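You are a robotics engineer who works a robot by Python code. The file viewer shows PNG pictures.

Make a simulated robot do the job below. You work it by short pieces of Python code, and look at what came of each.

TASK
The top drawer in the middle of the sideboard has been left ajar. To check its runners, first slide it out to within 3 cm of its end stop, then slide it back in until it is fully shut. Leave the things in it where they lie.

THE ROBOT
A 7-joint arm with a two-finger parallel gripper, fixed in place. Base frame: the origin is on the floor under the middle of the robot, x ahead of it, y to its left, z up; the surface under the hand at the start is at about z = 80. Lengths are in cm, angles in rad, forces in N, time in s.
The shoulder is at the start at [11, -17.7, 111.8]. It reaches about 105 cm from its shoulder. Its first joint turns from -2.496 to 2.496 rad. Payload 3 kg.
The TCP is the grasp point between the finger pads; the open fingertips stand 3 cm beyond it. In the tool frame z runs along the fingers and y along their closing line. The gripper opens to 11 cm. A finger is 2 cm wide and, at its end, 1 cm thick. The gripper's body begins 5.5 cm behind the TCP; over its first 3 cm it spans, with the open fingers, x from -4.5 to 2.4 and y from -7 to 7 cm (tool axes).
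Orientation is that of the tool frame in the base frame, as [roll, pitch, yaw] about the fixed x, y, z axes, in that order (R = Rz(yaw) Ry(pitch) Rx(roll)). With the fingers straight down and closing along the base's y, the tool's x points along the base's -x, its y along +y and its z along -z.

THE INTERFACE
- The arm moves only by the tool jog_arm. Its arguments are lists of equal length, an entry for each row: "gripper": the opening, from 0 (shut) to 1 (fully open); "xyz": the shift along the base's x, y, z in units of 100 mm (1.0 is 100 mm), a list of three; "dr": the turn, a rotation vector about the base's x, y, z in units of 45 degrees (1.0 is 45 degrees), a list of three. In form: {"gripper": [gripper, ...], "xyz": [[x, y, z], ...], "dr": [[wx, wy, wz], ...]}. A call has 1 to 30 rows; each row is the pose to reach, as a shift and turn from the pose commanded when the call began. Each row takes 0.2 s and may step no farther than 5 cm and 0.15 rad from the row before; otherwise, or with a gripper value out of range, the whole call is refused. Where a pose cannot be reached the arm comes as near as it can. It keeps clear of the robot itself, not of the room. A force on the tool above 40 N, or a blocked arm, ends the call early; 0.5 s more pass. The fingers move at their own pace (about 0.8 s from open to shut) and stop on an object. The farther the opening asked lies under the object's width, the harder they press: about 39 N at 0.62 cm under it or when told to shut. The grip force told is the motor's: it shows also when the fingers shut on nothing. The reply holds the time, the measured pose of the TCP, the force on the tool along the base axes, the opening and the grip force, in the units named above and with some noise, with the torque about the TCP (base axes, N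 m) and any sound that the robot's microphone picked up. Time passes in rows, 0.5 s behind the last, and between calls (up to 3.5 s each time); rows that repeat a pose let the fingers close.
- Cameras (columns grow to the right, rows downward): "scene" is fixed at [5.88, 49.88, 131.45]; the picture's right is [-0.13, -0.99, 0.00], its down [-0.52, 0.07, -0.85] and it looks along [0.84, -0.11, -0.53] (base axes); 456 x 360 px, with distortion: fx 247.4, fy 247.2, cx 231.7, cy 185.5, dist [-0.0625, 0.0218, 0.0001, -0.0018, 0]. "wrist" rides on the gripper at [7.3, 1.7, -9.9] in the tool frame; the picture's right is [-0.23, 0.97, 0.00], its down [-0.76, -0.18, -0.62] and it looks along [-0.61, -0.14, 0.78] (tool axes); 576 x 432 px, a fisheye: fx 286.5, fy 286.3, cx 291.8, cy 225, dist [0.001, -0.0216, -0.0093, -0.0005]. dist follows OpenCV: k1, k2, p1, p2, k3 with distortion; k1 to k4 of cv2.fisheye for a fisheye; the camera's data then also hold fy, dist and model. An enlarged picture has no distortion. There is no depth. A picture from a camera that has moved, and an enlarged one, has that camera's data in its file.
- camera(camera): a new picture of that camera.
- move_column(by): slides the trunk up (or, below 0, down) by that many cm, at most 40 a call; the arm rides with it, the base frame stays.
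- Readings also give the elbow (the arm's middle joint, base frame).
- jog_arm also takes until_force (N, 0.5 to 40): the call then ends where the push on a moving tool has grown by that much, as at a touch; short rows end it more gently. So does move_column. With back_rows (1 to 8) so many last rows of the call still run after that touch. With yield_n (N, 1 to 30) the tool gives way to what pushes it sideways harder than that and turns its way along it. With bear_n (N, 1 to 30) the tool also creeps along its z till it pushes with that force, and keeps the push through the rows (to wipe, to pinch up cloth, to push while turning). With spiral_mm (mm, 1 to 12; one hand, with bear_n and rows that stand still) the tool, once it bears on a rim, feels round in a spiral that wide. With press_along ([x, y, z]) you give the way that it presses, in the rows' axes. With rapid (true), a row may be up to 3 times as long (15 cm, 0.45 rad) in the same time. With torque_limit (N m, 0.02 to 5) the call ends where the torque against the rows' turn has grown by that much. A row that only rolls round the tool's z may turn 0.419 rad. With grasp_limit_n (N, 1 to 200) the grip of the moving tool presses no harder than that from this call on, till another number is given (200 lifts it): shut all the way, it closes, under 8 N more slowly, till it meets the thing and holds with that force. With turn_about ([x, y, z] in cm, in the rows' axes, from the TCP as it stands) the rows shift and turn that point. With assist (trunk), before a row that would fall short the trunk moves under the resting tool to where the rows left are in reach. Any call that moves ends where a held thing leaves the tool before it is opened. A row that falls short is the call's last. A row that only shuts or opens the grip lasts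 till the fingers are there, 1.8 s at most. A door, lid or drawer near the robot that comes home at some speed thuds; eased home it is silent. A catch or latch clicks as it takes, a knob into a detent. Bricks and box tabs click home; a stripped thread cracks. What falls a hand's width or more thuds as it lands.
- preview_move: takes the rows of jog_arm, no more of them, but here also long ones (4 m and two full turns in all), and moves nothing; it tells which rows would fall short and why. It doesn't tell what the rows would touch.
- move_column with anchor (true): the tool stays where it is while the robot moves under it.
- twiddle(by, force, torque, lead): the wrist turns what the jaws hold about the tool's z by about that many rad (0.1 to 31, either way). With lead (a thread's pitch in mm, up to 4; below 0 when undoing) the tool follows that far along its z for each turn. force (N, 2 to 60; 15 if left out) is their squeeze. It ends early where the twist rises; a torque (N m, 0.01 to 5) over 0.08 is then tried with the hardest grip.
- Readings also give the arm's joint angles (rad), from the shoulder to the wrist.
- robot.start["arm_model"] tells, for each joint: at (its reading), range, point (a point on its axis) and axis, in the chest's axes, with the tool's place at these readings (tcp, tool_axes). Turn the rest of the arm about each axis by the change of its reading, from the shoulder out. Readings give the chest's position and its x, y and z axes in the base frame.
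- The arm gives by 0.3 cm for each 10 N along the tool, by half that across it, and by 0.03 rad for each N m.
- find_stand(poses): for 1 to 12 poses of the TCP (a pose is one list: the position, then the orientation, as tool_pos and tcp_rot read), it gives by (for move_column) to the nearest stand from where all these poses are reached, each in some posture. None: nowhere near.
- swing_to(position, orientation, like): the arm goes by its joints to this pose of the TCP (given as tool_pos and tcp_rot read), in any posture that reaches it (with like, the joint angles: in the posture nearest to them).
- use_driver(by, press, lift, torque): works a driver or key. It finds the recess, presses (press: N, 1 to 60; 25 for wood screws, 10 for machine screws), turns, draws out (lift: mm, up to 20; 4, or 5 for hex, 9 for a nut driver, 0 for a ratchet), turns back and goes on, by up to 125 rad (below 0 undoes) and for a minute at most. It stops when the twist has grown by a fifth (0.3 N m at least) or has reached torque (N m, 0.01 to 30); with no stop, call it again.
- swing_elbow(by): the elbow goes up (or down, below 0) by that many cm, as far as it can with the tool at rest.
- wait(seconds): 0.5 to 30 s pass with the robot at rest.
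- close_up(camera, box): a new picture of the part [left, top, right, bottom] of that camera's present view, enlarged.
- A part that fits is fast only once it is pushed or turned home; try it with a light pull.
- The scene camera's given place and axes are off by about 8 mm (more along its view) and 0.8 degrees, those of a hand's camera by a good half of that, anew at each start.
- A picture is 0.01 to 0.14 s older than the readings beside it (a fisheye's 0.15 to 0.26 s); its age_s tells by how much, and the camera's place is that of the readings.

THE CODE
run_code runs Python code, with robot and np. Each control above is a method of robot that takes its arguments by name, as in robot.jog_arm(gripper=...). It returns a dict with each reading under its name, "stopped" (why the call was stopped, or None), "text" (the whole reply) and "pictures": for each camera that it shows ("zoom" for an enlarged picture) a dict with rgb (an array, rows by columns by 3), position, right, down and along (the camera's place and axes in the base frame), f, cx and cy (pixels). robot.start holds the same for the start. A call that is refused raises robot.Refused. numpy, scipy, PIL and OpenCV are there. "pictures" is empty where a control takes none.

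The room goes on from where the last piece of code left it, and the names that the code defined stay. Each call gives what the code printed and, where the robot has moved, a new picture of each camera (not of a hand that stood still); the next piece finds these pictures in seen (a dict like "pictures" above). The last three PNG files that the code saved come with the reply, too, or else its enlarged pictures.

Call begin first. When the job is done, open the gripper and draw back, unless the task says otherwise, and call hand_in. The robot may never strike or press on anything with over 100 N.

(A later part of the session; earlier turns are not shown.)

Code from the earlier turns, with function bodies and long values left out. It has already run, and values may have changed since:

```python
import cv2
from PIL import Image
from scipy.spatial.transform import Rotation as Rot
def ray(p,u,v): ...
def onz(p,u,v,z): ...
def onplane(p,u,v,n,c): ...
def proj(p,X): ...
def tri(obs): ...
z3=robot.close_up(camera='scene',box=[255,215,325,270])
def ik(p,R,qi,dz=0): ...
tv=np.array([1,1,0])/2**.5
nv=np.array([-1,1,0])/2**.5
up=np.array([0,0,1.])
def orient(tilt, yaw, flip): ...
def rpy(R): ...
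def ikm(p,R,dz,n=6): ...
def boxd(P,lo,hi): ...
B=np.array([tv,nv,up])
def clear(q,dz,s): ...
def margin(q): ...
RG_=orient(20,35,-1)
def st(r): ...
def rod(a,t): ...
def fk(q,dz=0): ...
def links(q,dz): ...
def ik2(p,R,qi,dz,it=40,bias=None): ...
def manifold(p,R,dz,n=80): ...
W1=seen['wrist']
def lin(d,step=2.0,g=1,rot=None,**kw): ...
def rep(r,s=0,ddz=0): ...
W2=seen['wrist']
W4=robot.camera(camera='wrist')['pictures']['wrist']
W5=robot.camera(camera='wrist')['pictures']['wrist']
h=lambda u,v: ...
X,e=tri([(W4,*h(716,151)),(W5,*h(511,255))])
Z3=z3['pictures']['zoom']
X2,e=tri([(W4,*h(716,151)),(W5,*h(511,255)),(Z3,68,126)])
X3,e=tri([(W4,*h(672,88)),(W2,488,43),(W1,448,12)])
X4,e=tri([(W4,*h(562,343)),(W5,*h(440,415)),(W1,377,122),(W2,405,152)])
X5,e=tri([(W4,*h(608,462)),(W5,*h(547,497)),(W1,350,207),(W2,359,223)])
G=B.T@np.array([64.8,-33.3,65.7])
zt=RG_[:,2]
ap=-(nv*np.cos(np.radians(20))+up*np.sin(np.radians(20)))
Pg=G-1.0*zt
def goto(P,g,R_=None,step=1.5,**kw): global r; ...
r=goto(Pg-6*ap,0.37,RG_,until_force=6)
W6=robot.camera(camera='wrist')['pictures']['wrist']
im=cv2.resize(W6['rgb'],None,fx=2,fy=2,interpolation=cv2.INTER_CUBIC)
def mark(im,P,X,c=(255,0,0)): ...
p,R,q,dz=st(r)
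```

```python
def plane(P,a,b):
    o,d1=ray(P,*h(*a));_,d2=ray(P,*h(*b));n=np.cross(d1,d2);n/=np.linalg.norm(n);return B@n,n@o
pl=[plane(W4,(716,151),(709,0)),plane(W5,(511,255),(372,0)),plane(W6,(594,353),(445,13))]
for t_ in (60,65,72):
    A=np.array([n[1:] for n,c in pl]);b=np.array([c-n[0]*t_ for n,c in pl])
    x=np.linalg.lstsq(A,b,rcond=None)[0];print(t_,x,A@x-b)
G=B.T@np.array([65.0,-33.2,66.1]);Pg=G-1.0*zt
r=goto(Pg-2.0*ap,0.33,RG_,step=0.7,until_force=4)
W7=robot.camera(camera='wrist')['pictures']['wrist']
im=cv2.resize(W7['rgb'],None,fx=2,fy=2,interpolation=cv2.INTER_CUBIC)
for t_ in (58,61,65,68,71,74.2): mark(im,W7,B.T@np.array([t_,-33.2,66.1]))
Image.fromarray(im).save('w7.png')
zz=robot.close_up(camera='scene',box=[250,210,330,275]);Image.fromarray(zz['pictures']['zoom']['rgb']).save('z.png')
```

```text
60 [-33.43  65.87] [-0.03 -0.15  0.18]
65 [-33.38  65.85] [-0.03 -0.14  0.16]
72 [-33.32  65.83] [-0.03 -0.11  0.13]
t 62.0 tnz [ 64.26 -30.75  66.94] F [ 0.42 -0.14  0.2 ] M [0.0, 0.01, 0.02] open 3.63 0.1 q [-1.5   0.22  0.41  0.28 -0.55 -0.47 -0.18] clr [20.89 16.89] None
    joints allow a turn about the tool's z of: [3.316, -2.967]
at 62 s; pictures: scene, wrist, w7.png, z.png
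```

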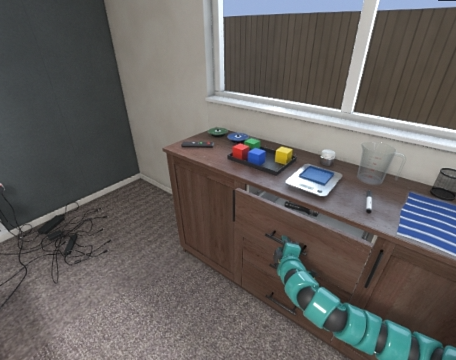

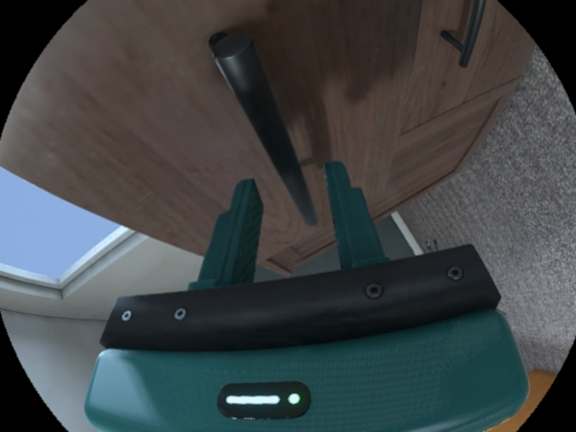

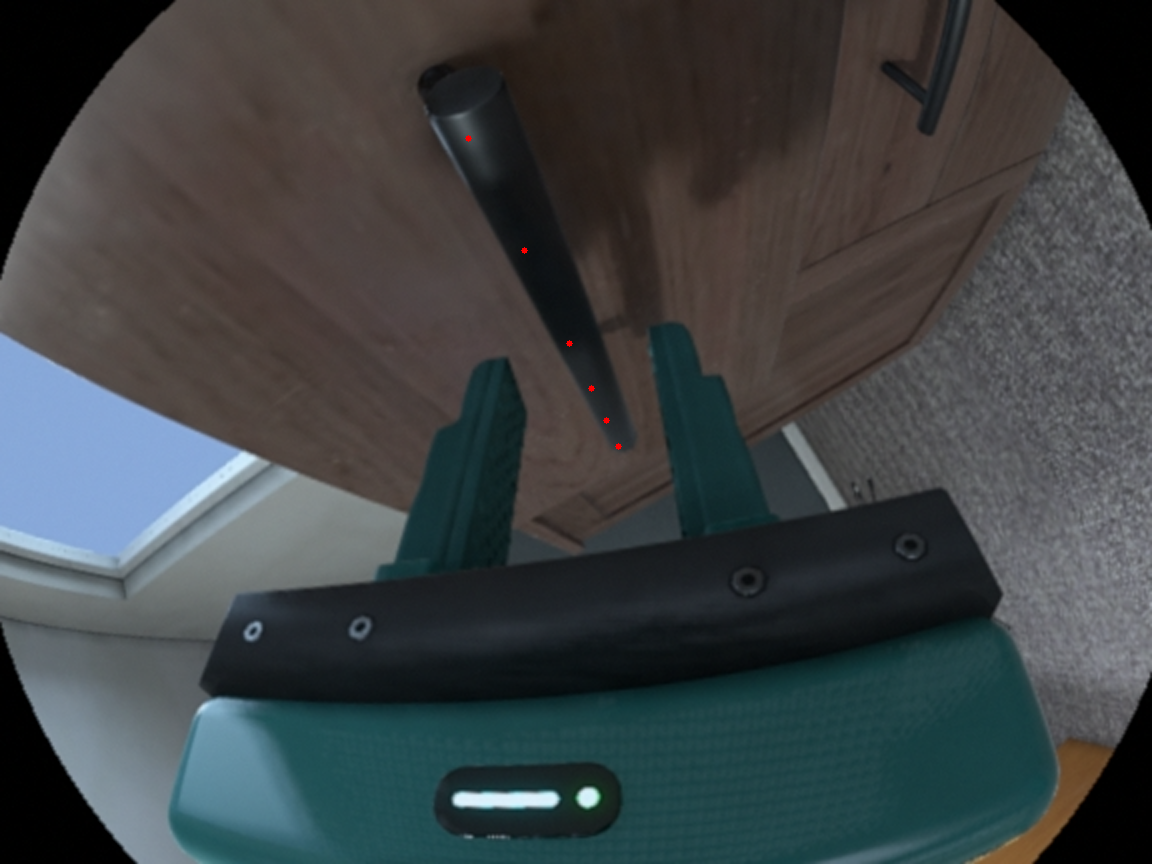

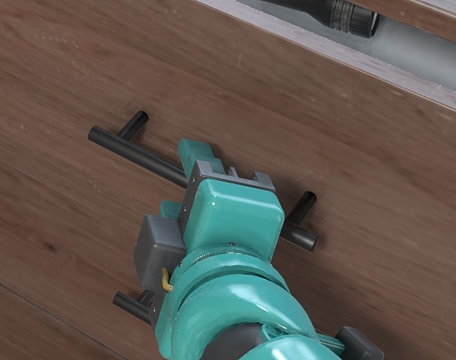

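```python
G=B.T@np.array([65.0,-33.3,65.95]);Pg=G-1.0*zt
r=goto(Pg,0.28,RG_,step=0.4,until_force=4)
def hold(n=4,g=0,**kw):
    global r
    r=robot.jog_arm(gripper=[g]*n,xyz=[[0,0,0]]*n,dr=[[0,0,0]]*n,**kw);rep(r);return r
if not r['stopped']:
    r=hold(4,0.19)
W8=robot.camera(camera='wrist')['pictures']['wrist']
Image.fromarray(W8['rgb']).resize((1152,864),Image.LANCZOS).save('w8.png')
zz=robot.close_up(camera='scene',box=[250,210,330,275]);Image.fromarray(zz['pictures']['zoom']['rgb']).save('z.png')
```

```text
t 63.4 tnz [ 64.39 -32.43  66.29] F [ 0.35  0.64 -0.2 ] M [-0.01, -0.01, 0.05] open 3.05 0.1 q [-1.47  0.21  0.42  0.28 -0.53 -0.45 -0.17] clr [19.24 15.24] None
    joints allow a turn about the tool's z of: [3.316, -2.967]
t 64.5 tnz [ 64.37 -32.38  66.32] F [0.64 0.07 0.4 ] M [-0.02, 0.01, 0.01] open 2.04 0.1 q [-1.47  0.21  0.42  0.28 -0.53 -0.46 -0.17] clr [19.07 15.07] None
    mean force: [0.03, -0.17, -0.11]
    joints allow a turn about the tool's z of: [3.316, -2.967]
at 65 s; pictures: scene, wrist, w8.png, z.png
```

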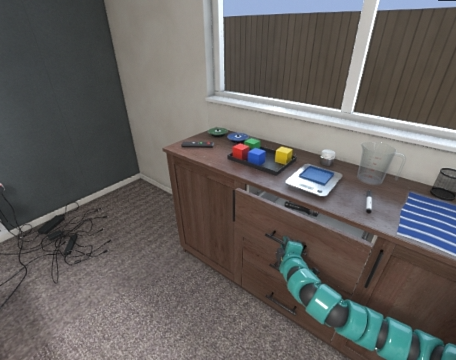

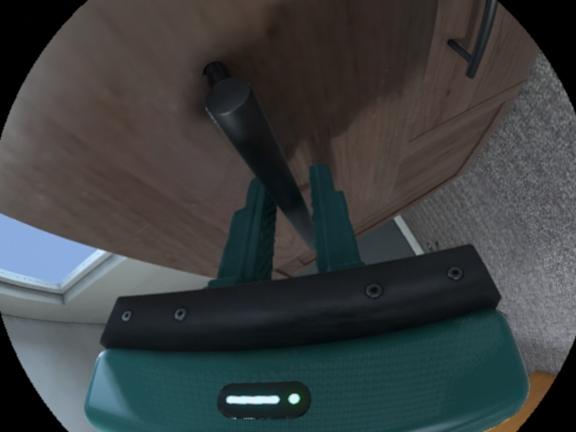

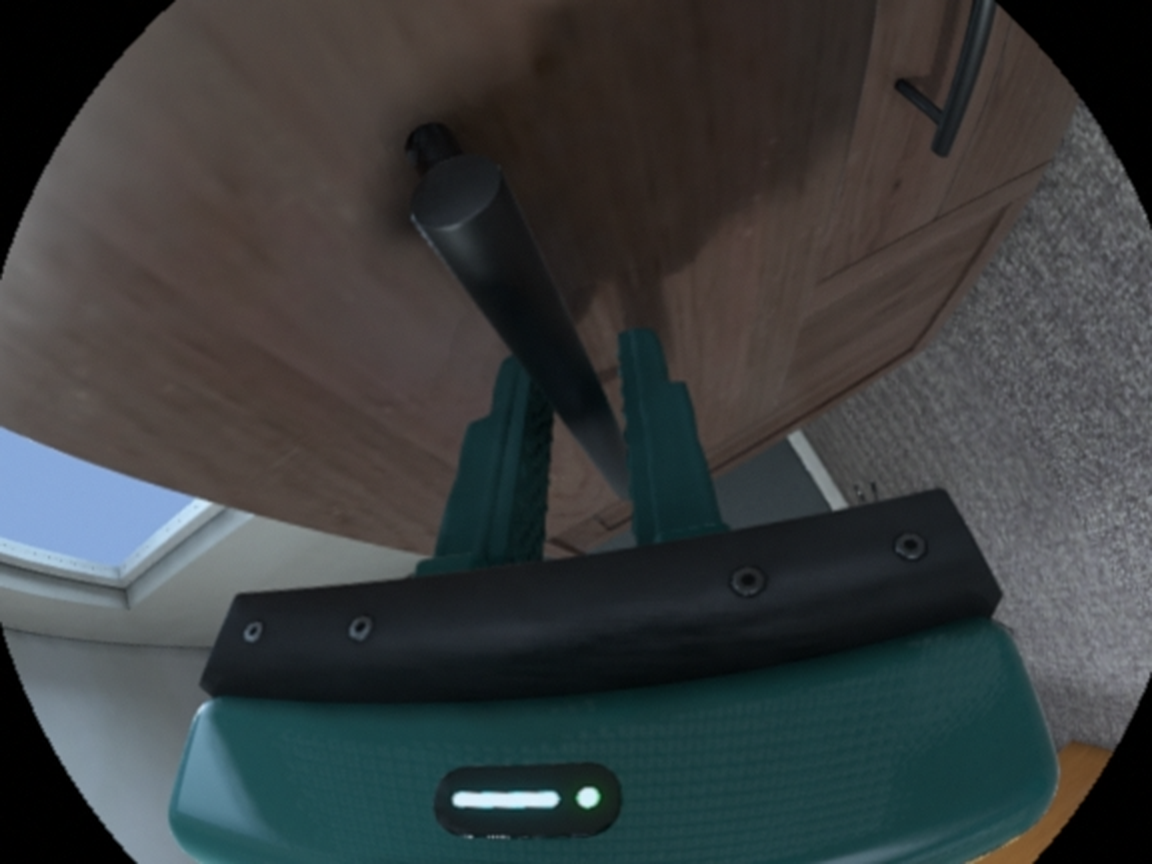

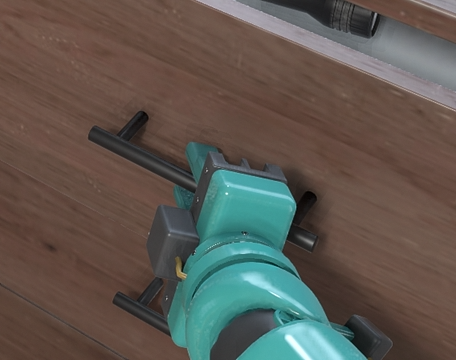

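```python
r=hold(6,0)
n_start=B[1]@np.array(r['tool_pos'])
def slide(ds,n,uf,d=None,**kw):
    global r
    d=nv if d is None else d
    a=np.arange(1,n+1)/n
    a=a-np.sin(2*np.pi*a)/(2*np.pi)*0.7
    r=robot.jog_arm(gripper=[0]*n,xyz=[(d*ds*k/10).tolist() for k in a],dr=[[0,0,0]]*n,until_force=uf,**kw)
    s=B[1]@np.array(r['tool_pos'])-n_start
    rep(r,s);print('      s=%.2f dz=%.1f'%(s,st(r)[3]));return r
if np.linalg.norm(r['contact_force'])<12 and r['opening']>0.6:
    r=slide(3,15,18)
    zz=robot.close_up(camera='scene',box=[220,170,390,290]);Image.fromarray(zz['pictures']['zoom']['rgb']).resize((912,720),Image.LANCZOS).save('z.png')
```

```text
t 66.3 tnz [ 64.33 -32.36  66.17] F [-2.55  0.85  0.  ] M [-0.05, -0.03, 0.05] open 1.17 39.0 q [-1.47  0.21  0.42  0.28 -0.52 -0.46 -0.17] clr [19.06 15.06] None
    mean force: [-2.03, -0.54, -0.03]
    joints allow a turn about the tool's z of: [3.316, -2.967]
t 69.7 tnz [ 64.42 -30.09  66.21] F [ -3.11 -12.02  -0.4 ] M [-0.22, 0.19, 0.07] open 1.17 38.9 q [-1.5   0.22  0.41  0.27 -0.58 -0.47 -0.16] clr [21.43 15.16] None
    joints allow a turn about the tool's z of: [3.316, -2.967]
      s=2.27 dz=-6.7
at 70 s; pictures: scene, wrist, z.png
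```

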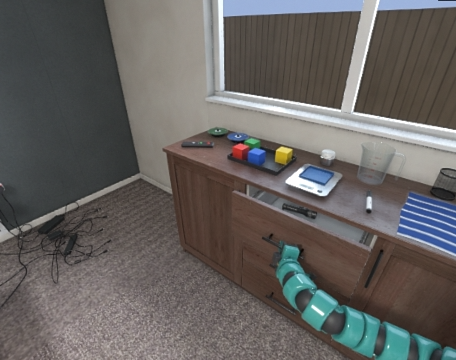

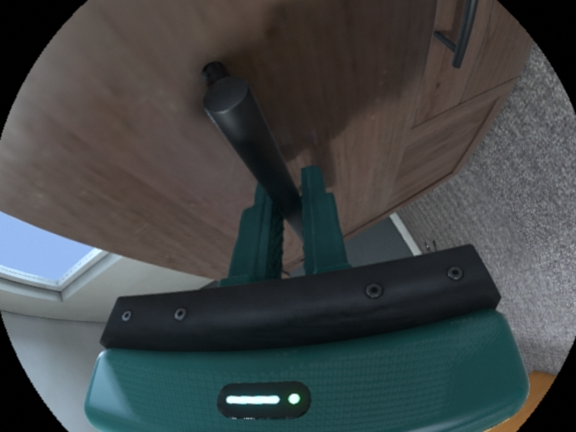

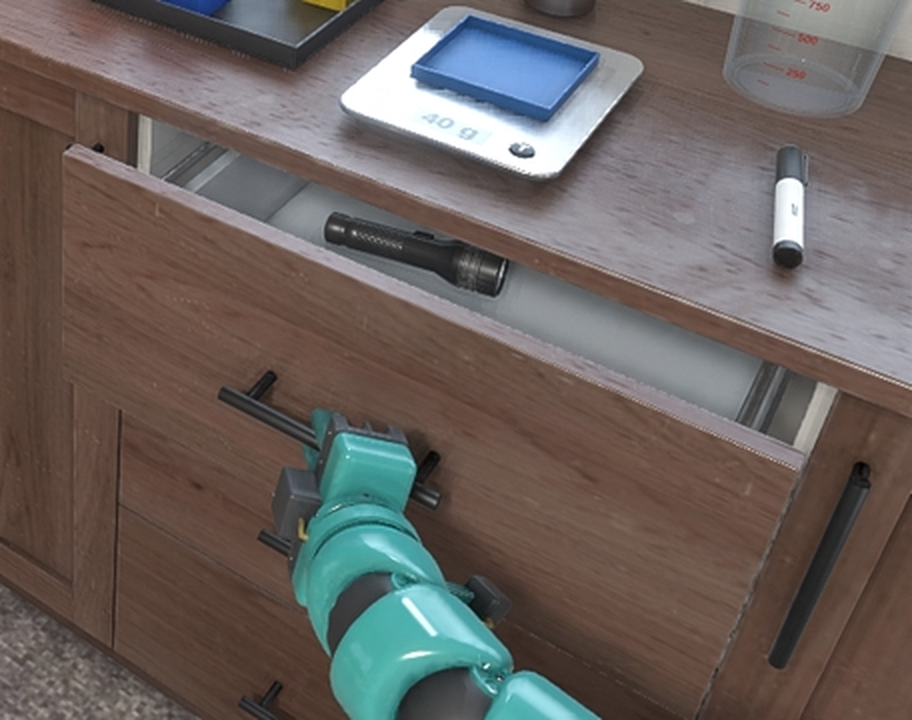

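```python
def look(box=[200,160,400,320],name='z.png'):
    zz=robot.close_up(camera='scene',box=box)['pictures']['zoom'];Image.fromarray(zz['rgb']).resize((912,720),Image.LANCZOS).save(name);return zz
for k in range(3):
    r=slide(4,16,10)
    F=B@np.array(r['contact_force'])
    if r['stopped'] or 'out of reach' in r['text'] or abs(F[0])>9 or abs(F[2])>9: break
ZA=look()
```

```text
t 73.2 tnz [ 64.35 -26.33  66.28] F [ -0.28 -13.58   2.1 ] M [-0.36, 0.3, 0.06] open 1.17 39.2 q [-1.56  0.24  0.38  0.26 -0.65 -0.48 -0.13] clr [24.   15.32] None
    joints allow a turn about the tool's z of: [3.142, -4.014]
      s=6.03 dz=-6.7
t 76.8 tnz [ 64.42 -22.03  66.18] F [ -6.22 -12.45  -0.1 ] M [-0.02, -0.24, 0.06] open 1.17 38.9 q [-1.61  0.26  0.36  0.24 -0.73 -0.48 -0.1 ] clr [24.15 15.19] None
    joints allow a turn about the tool's z of: [3.142, -4.014]
      s=10.33 dz=-6.7
t 80.5 tnz [ 64.45 -18.04  66.25] F [ -4.88 -12.94  -0.3 ] M [-0.35, 0.19, -0.08] open 1.17 38.8 q [-1.66  0.28  0.33  0.21 -0.82 -0.49 -0.06] clr [24.32 15.17] None
    joints allow a turn about the tool's z of: [3.142, -4.014]
      s=14.32 dz=-6.7
at 81 s; pictures: scene, wrist, z.png
```

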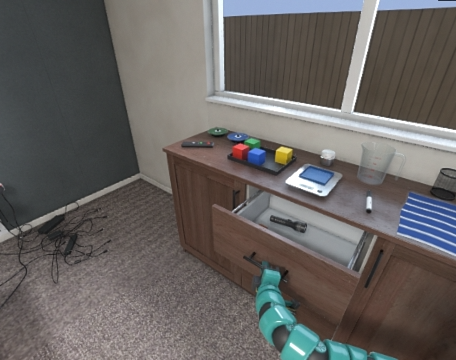

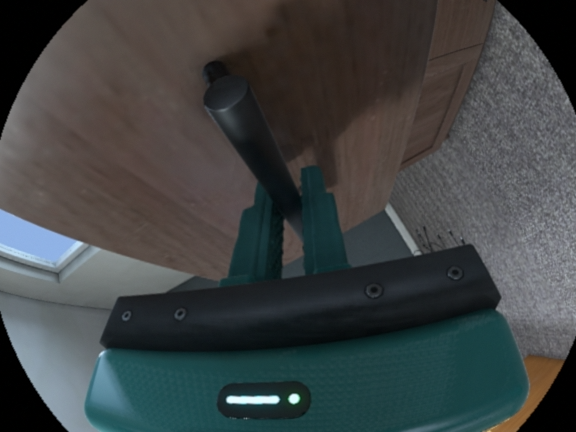

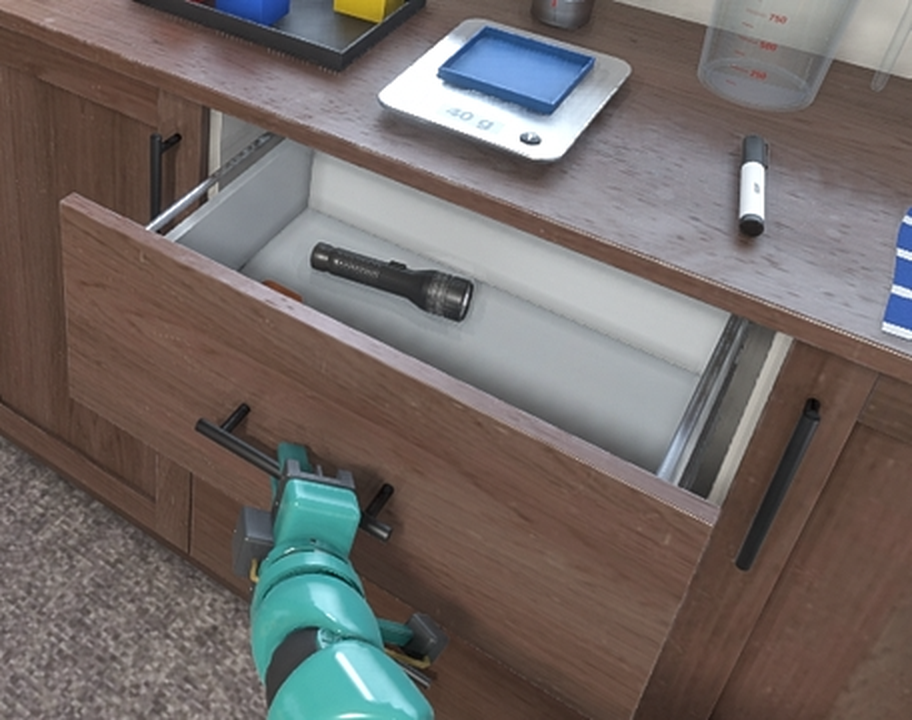

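```python
dd=nv-0.012*tv
for k in range(4):
    r=slide(3,15,8,d=dd)
    F=B@np.array(r['contact_force'])
    if r['stopped'] or 'out of reach' in r['text'] or abs(F[0])>10 or abs(F[2])>9 or F[1]<-17: break
ZB=look([190,165,400,335])
```

```text
t 83.8 tnz [ 64.34 -15.24  66.36] F [ -2.05 -12.8    0.2 ] M [-0.22, 0.04, 0.01] open 1.17 38.8 q [-1.69  0.3   0.31  0.19 -0.88 -0.49 -0.02] clr [24.46 15.17] None
    joints allow a turn about the tool's z of: [2.967, -4.014]
      s=17.12 dz=-6.7
t 87.0 tnz [ 64.27 -12.28  66.13] F [  1.34 -13.93  -0.4 ] M [-0.2, 0.01, 0.04] open 1.17 39.1 q [-1.71  0.33  0.29  0.16 -0.95 -0.48  0.04] clr [24.61 15.2 ] None
    joints allow a turn about the tool's z of: [2.967, -3.84]
      s=20.07 dz=-6.7
t 90.5 tnz [64.38 -9.15 66.22] F [ -4.24 -13.29   0.  ] M [-0.04, -0.22, 0.07] open 1.17 39.1 q [-1.71  0.36  0.25  0.13 -1.04 -0.48  0.11] clr [24.78 15.21] None
    joints allow a turn about the tool's z of: [2.793, -3.84]
      s=23.21 dz=-6.7
t 93.7 tnz [64.45 -6.42 66.25] F [ -1.56 -17.96  -0.4 ] M [-0.31, 0.15, 0.01] open 1.17 38.6 q [-1.69  0.38  0.21  0.09 -1.12 -0.48  0.18] clr [24.91 15.04] None
    joints allow a turn about the tool's z of: [2.793, -3.665]
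      s=25.94 dz=-6.7
at 94 s; pictures: scene, wrist, z.png
```

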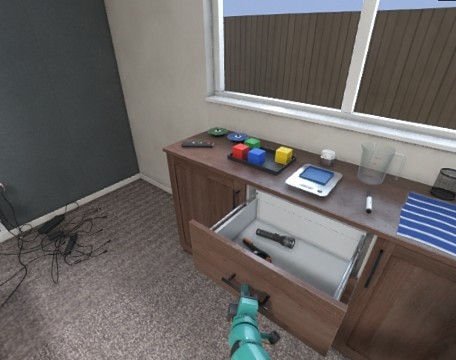

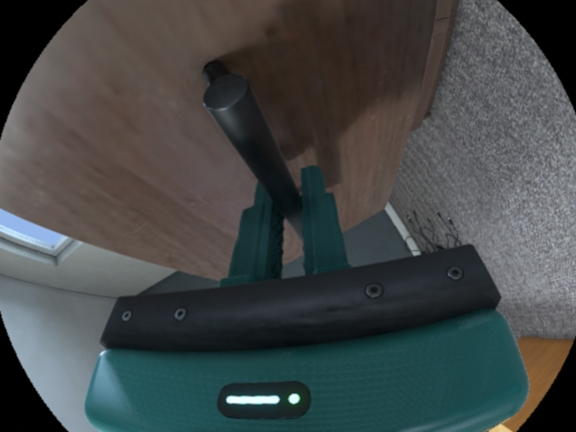

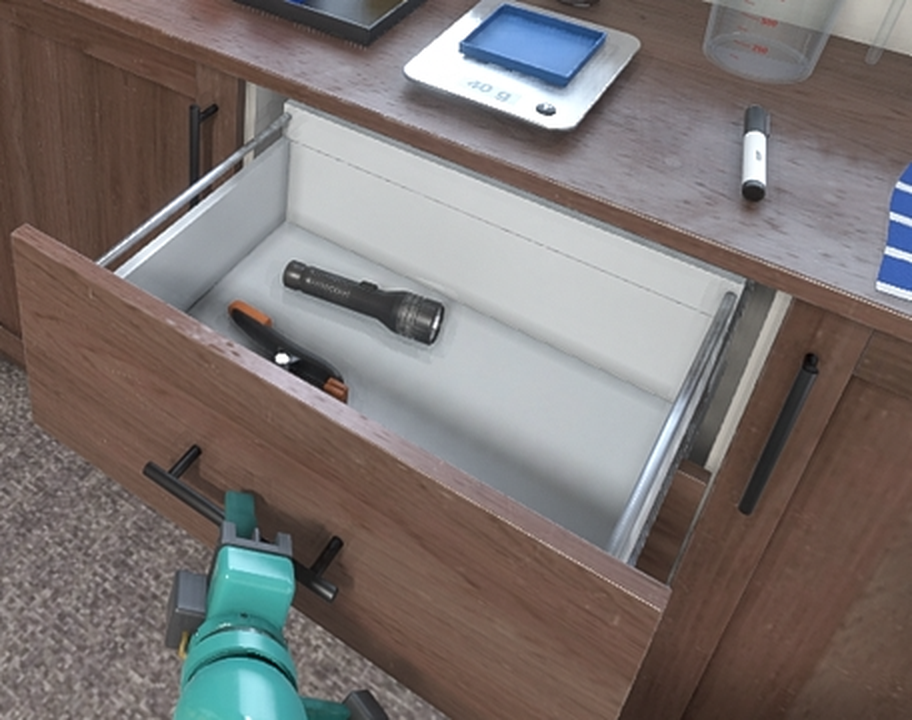

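```python
r=hold(3,0)
for k in range(3):
    r=slide(0.35,5,8,d=dd)
    F=B@np.array(r['contact_force'])
    if r['stopped'] or F[1]<-26: break
ZC=look([190,165,400,335])
```

```text
t 94.3 tnz [64.45 -6.42 66.25] F [ -2.05 -18.6   -0.2 ] M [-0.25, 0.24, 0.15] open 1.17 39.0 q [-1.69  0.38  0.21  0.09 -1.12 -0.48  0.18] clr [24.91 40.25] None
    mean force: [10.56, -13.18, -0.01]
    joints allow a turn about the tool's z of: [2.793, -3.665]
t 95.5 tnz [64.45 -6.41 66.25] F [ -2.83 -24.32   0.6 ] M [-0.18, 0.02, 0.11] open 1.17 38.6 q [-1.69  0.39  0.21  0.09 -1.13 -0.48  0.19] clr [24.91 15.19] None
    joints allow a turn about the tool's z of: [2.793, -3.665]
      s=25.95 dz=-6.7
t 97.4 tnz [64.45 -6.4  66.26] F [-1.06 -3.04  1.3 ] M [-0.29, 0.24, -0.04] open 1.17 38.8 q [-1.69  0.38  0.21  0.09 -1.12 -0.48  0.18] clr [24.94 14.79] stopped in row 5: the force on the tool changed by as much as was asked; the commanded pose now lies on the row's line, as far along as the tool got
    joints allow a turn about the tool's z of: [2.793, -3.84]
    stopped in row 5: the force on the tool changed by as much as was asked; the commanded pose now lies on the row's line, as far along as the tool got
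      s=25.96 dz=-6.6
at 97 s; pictures: scene, wrist, z.png
```

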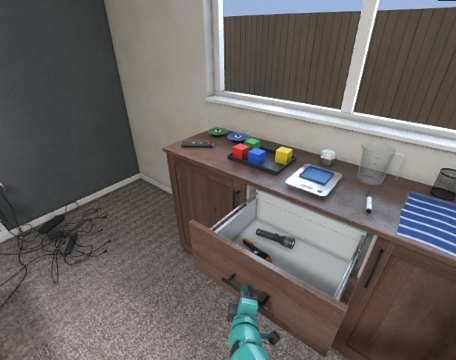

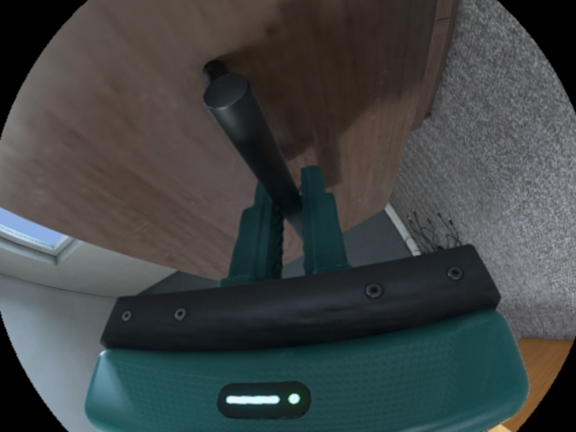

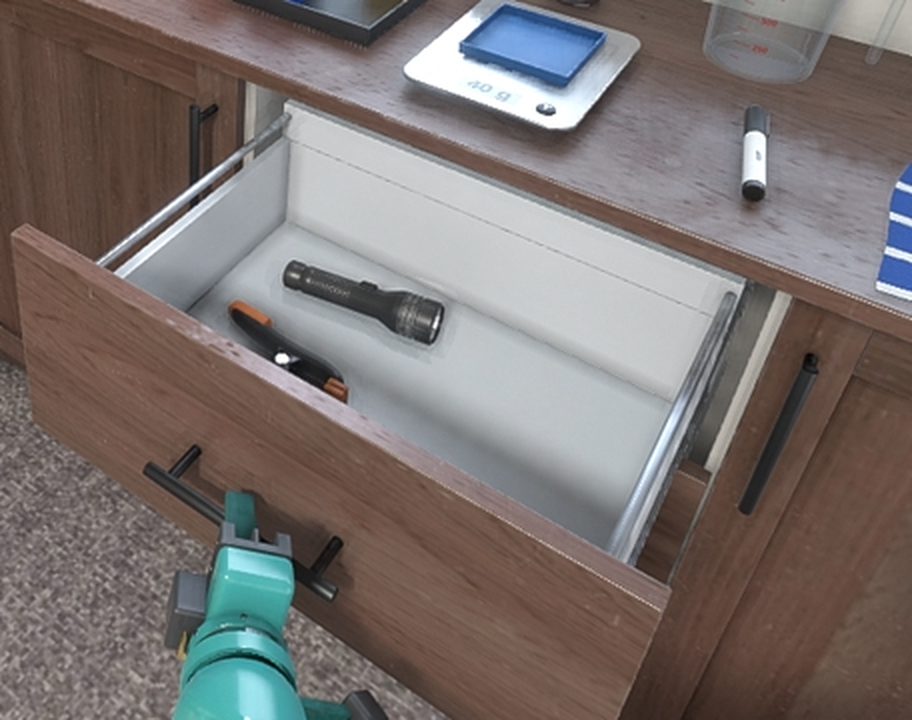

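```python
r=hold(3,0)
dd=nv+0.002*tv
r=slide(-3,15,24,d=dd)
for k in range(5):
    F=B@np.array(r['contact_force'])
    if r['stopped'] or 'out of reach' in r['text'] or abs(F[0])>10 or abs(F[2])>9 or F[1]>18: break
    r=slide(-4.4,18,10,d=dd)
ZD=look()
```

```text
t 98.1 tnz [64.44 -6.4  66.26] F [ 3.68 -0.14 -0.2 ] M [-0.33, 0.12, -0.07] open 1.17 39.0 q [-1.7   0.38  0.22  0.1  -1.11 -0.48  0.17] clr [24.92 40.13] None
    mean force: [1.51, 1.56, -0.22]
    joints allow a turn about the tool's z of: [2.793, -3.84]
t 101.3 tnz [64.42 -8.48 66.29] F [ 5.09 12.16  0.2 ] M [0.12, 0.1, 0.15] open 1.17 39.1 q [-1.7   0.34  0.25  0.15 -1.02 -0.49  0.08] clr [24.72 14.63] None
    joints allow a turn about the tool's z of: [2.967, -3.84]
      s=23.88 dz=-6.6
t 105.2 tnz [ 64.48 -12.98  66.28] F [ 8.56 12.8   0.3 ] M [0.13, -0.2, 0.06] open 1.17 38.9 q [-1.66  0.3   0.27  0.2  -0.92 -0.49 -0.02] clr [24.47 15.06] None
    joints allow a turn about the tool's z of: [2.967, -4.014]
      s=19.38 dz=-6.6
t 109.2 tnz [ 64.35 -17.21  66.29] F [-2.4  12.02 -0.2 ] M [0.05, -0.1, 0.15] open 1.17 39.1 q [-1.6   0.27  0.29  0.24 -0.84 -0.49 -0.08] clr [24.26 14.92] None
    joints allow a turn about the tool's z of: [3.142, -4.014]
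      s=15.15 dz=-6.6
t 113.1 tnz [ 64.44 -21.77  66.13] F [ 2.4  12.02  0.3 ] M [0.13, 0.07, 0.13] open 1.17 39.0 q [-1.53  0.25  0.31  0.27 -0.77 -0.49 -0.14] clr [24.07 14.72] None
    joints allow a turn about the tool's z of: [3.142, -4.014]
      s=10.59 dz=-6.6
t 117.0 tnz [ 64.42 -26.08  66.21] F [ 4.95 13.44  1.  ] M [0.02, 0.06, -0.12] open 1.17 39.6 q [-1.46  0.23  0.33  0.29 -0.7  -0.48 -0.18] clr [23.79 14.76] None
    joints allow a turn about the tool's z of: [3.142, -2.967]
      s=6.28 dz=-6.6
t 120.8 tnz [ 64.4  -30.67  66.36] F [-0.71 12.3  -1.5 ] M [0.0, 0.11, 0.17] open 1.17 39.7 q [-1.39  0.22  0.34  0.3  -0.63 -0.47 -0.21] clr [20.68 14.99] None
    joints allow a turn about the tool's z of: [3.316, -2.967]
      s=1.69 dz=-6.6
at 121 s; pictures: scene, wrist, z.png
```

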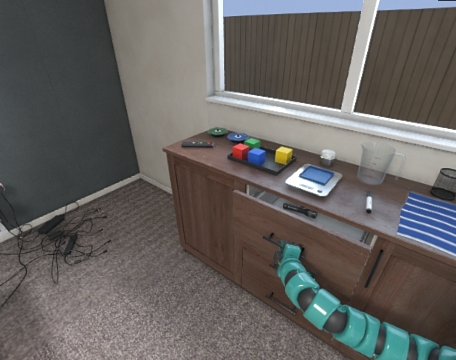

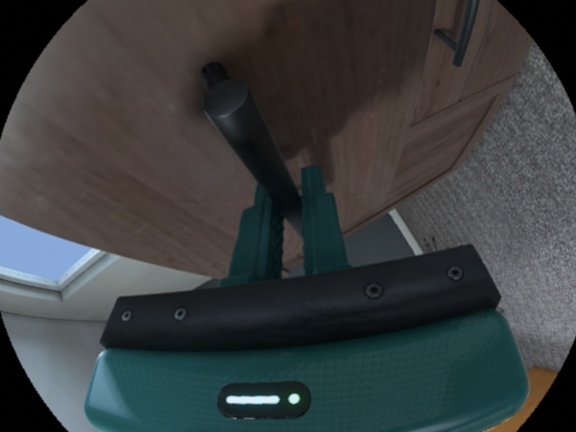

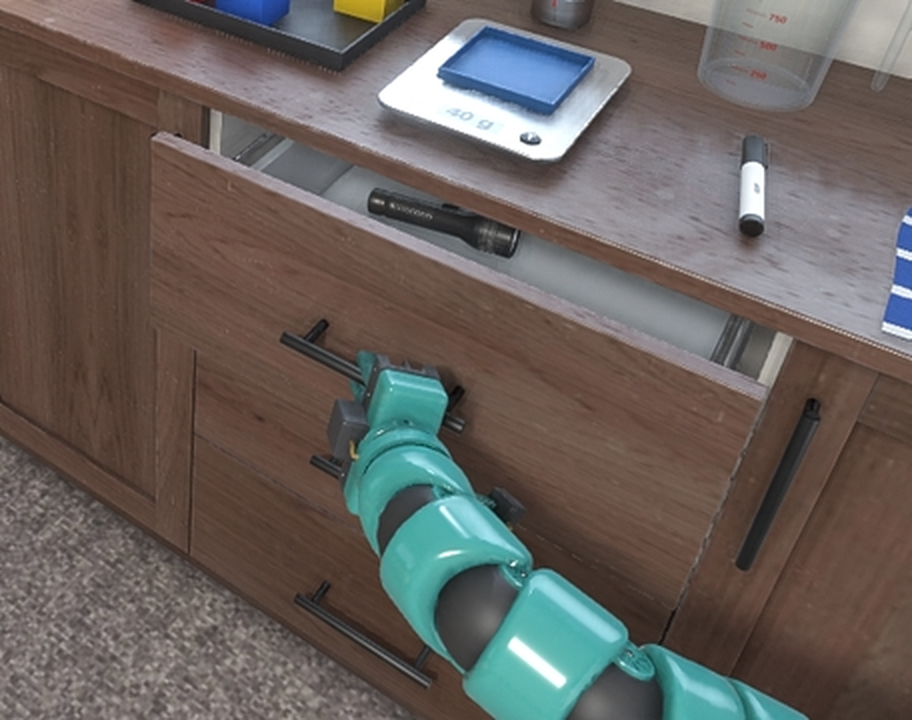

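```python
for k in range(5):
    r=slide(-2.2,14,10,d=dd)
    F=B@np.array(r['contact_force'])
    if r['stopped'] or 'out of reach' in r['text'] or abs(F[0])>10 or abs(F[2])>9 or F[1]>18: break
ZD=look()
```

```text
t 123.9 tnz [ 64.27 -32.86  66.29] F [ 0.28 12.87 -0.9 ] M [-0.03, 0.23, -0.05] open 1.17 38.9 q [-1.35  0.21  0.35  0.3  -0.6  -0.46 -0.22] clr [18.52 15.02] None
    joints allow a turn about the tool's z of: [3.316, -2.967]
      s=-0.50 dz=-6.6
t 127.1 tnz [ 64.35 -34.95  66.11] F [ 0.14 11.6   0.4 ] M [-0.05, 0.07, 0.29] open 1.17 39.0 q [-1.32  0.21  0.35  0.3  -0.57 -0.45 -0.23] clr [16.29 14.88] None
    joints allow a turn about the tool's z of: [3.316, -2.793]
      s=-2.59 dz=-6.6
t 130.0 tnz [ 64.45 -37.09  66.27] F [ 2.9  12.66  0.2 ] M [0.08, -0.03, 0.06] open 1.17 38.6 q [-1.26  0.21  0.34  0.3  -0.58 -0.43 -0.24] clr [13.95 14.68] None
    joints allow a turn about the tool's z of: [3.316, -2.793]
      s=-4.74 dz=-5.6
t 133.0 tnz [ 64.3  -39.51  66.3 ] F [-1.91 15.34 -1.5 ] M [0.08, -0.03, -0.18] open 1.17 39.1 q [-1.23  0.21  0.35  0.3  -0.56 -0.42 -0.25] clr [11.69 14.84] None
    joints allow a turn about the tool's z of: [3.316, -2.793]
    heard: click
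      s=-7.16 dz=-5.6
t 134.8 tnz [ 64.31 -39.52  66.3 ] F [ 1.13  4.38 -0.3 ] M [-0.05, 0.26, 0.35] open 1.17 38.6 q [-1.23  0.21  0.34  0.3  -0.56 -0.42 -0.25] clr [12.05 15.21] stopped in row 7: the force on the tool changed by as much as was asked; the commanded pose now lies on the row's line, as far along as the tool got
    joints allow a turn about the tool's z of: [3.316, -2.793]
    stopped in row 7: the force on the tool changed by as much as was asked; the commanded pose now lies on the row's line, as far along as the tool got
      s=-7.16 dz=-5.6
at 135 s; pictures: scene, wrist, z.png
```

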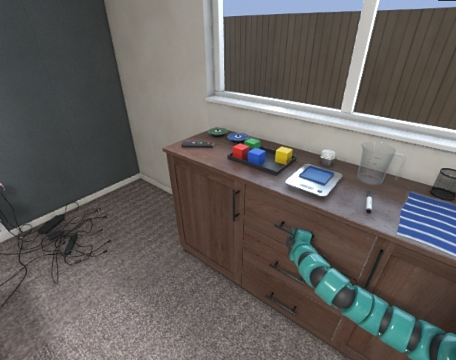

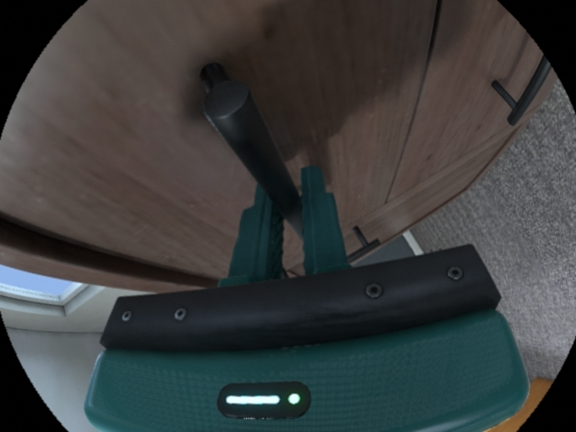

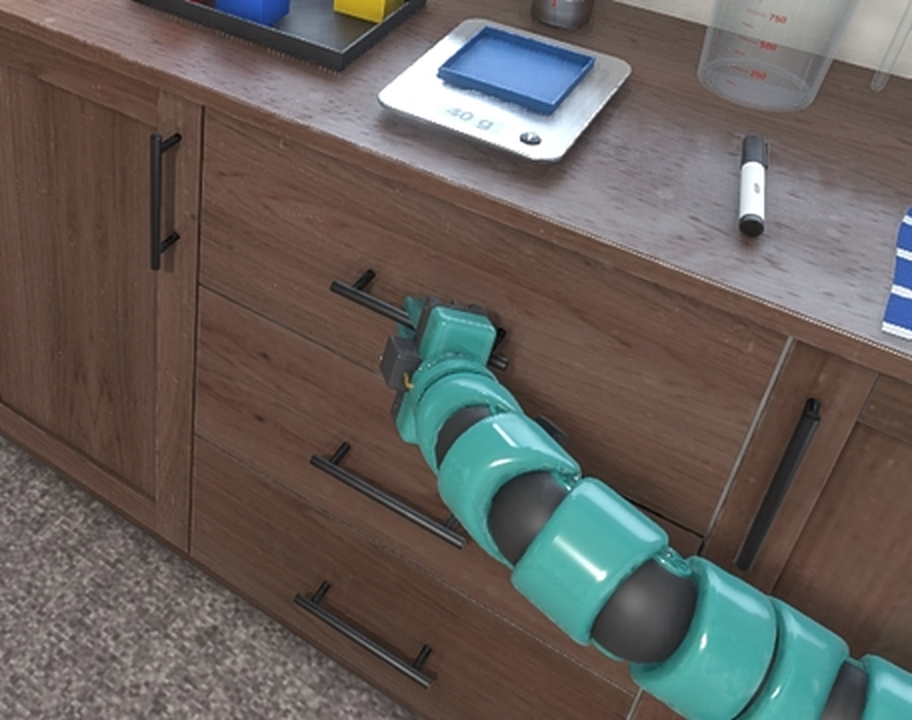

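```python
r=hold(6,0.28)
r=lin(-ap*5,step=0.6,g=0.28,until_force=5);rep(r,-7)
if not r['stopped']:
    r=lin(-ap*8+nv*6,step=1.5,g=0.28,until_force=6);rep(r,-7)
if not r['stopped']:
    r=hold(6,1)
    r=robot.wait(seconds=3)
ZE=look()
look([345,220,400,320],'zr.png');look([225,175,280,250],'zl.png');
```

```text
t 136.4 tnz [ 64.28 -39.5   66.53] F [-0.85  0.42  0.  ] M [-0.01, 0.0, 0.01] open 3.08 0.0 q [-1.23  0.21  0.34  0.3  -0.57 -0.42 -0.24] clr [11.85  7.85] None
    mean force: [0.17, 0.96, -0.65]
    joints allow a turn about the tool's z of: [3.316, -2.793]
t 138.9 tnz [ 64.16 -34.76  68.16] F [ 0.07  1.06 -0.7 ] M [0.04, -0.03, 0.01] open 3.08 0.1 q [-1.29  0.21  0.33  0.31 -0.62 -0.46 -0.26] clr [16.52 19.52] None
    joints allow a turn about the tool's z of: [3.316, -2.793]
t 144.8 tnz [ 64.4  -21.23  70.54] F [0.35 0.92 0.5 ] M [-0.01, -0.01, 0.05] open 3.08 0.1 q [-1.5   0.26  0.28  0.28 -0.82 -0.51 -0.22] clr [24.46 33.17] None
    joints allow a turn about the tool's z of: [3.142, -3.84]
t 146.8 tnz [ 64.4  -21.24  70.51] F [0.35 0.07 0.  ] M [0.0, 0.03, 0.0] open 10.99 0.0 q [-1.5   0.26  0.28  0.28 -0.82 -0.51 -0.22] clr [24.46 26.01] None
    mean force: [0.09, 0.06, -0.06]
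    joints allow a turn about the tool's z of: [3.142, -3.84]
at 150 s; pictures: scene, wrist, z.png, zr.png, zl.png
```

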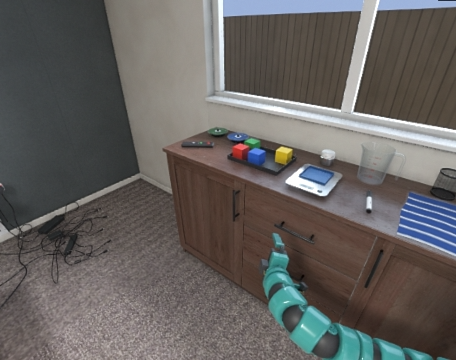

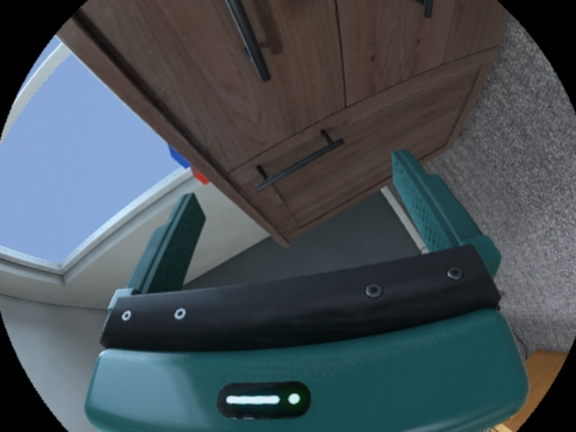

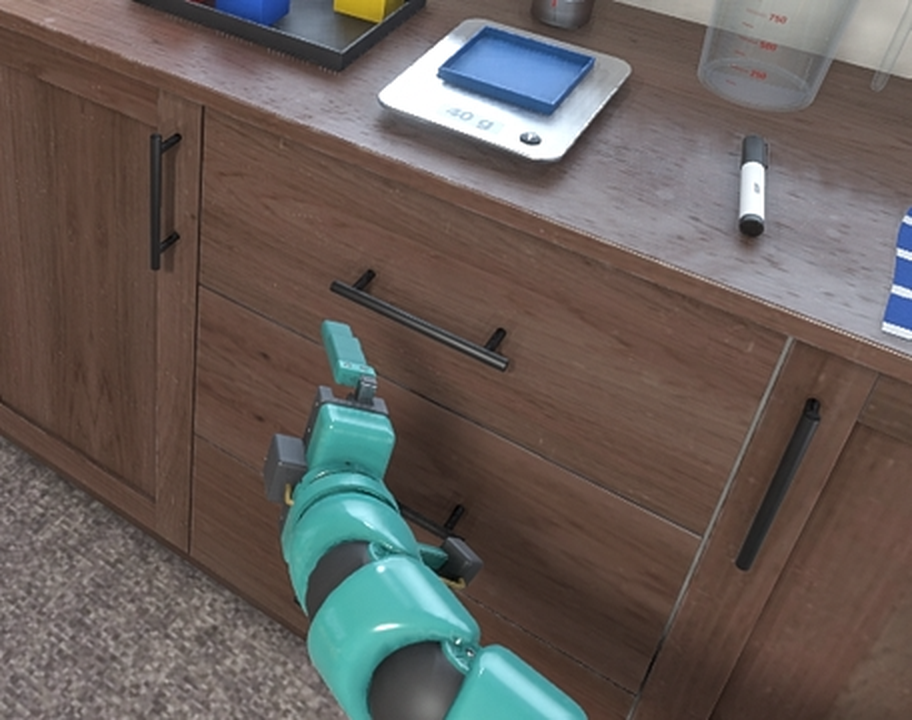

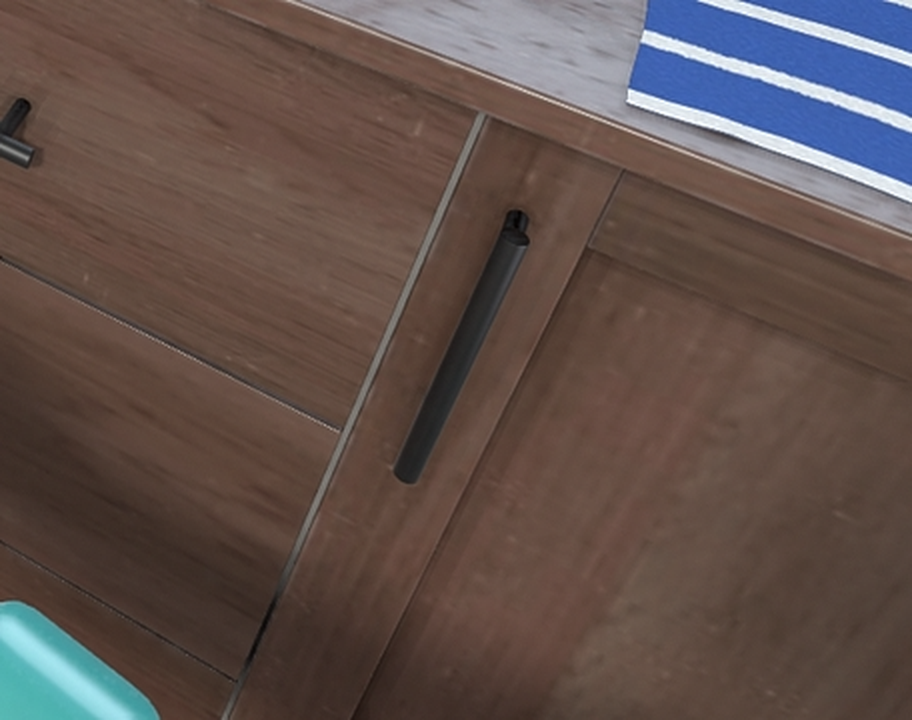

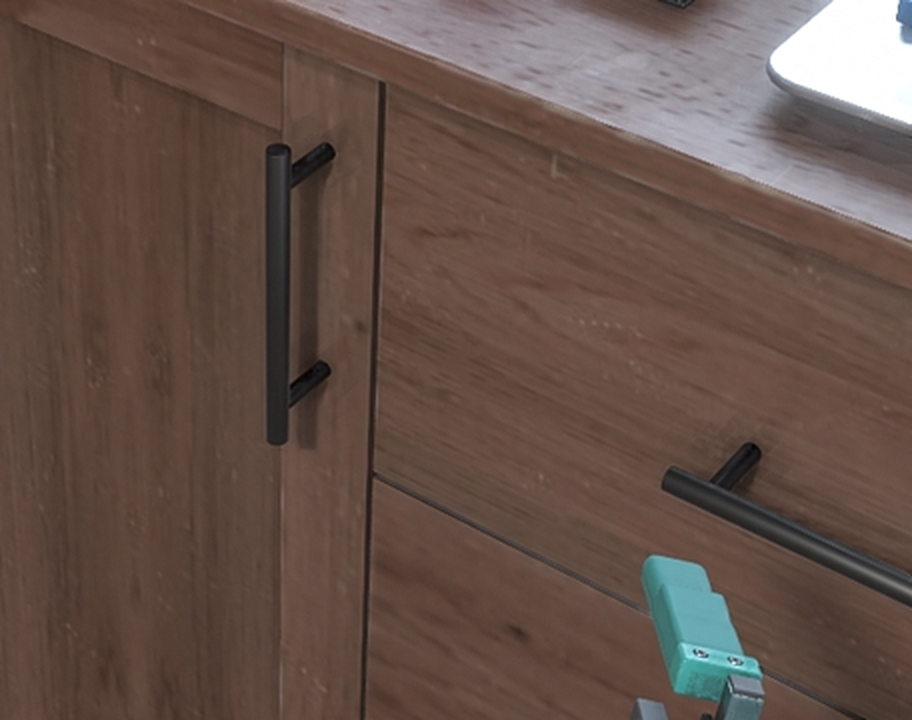

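Request:
hand_in()

```text
Handed in.
```

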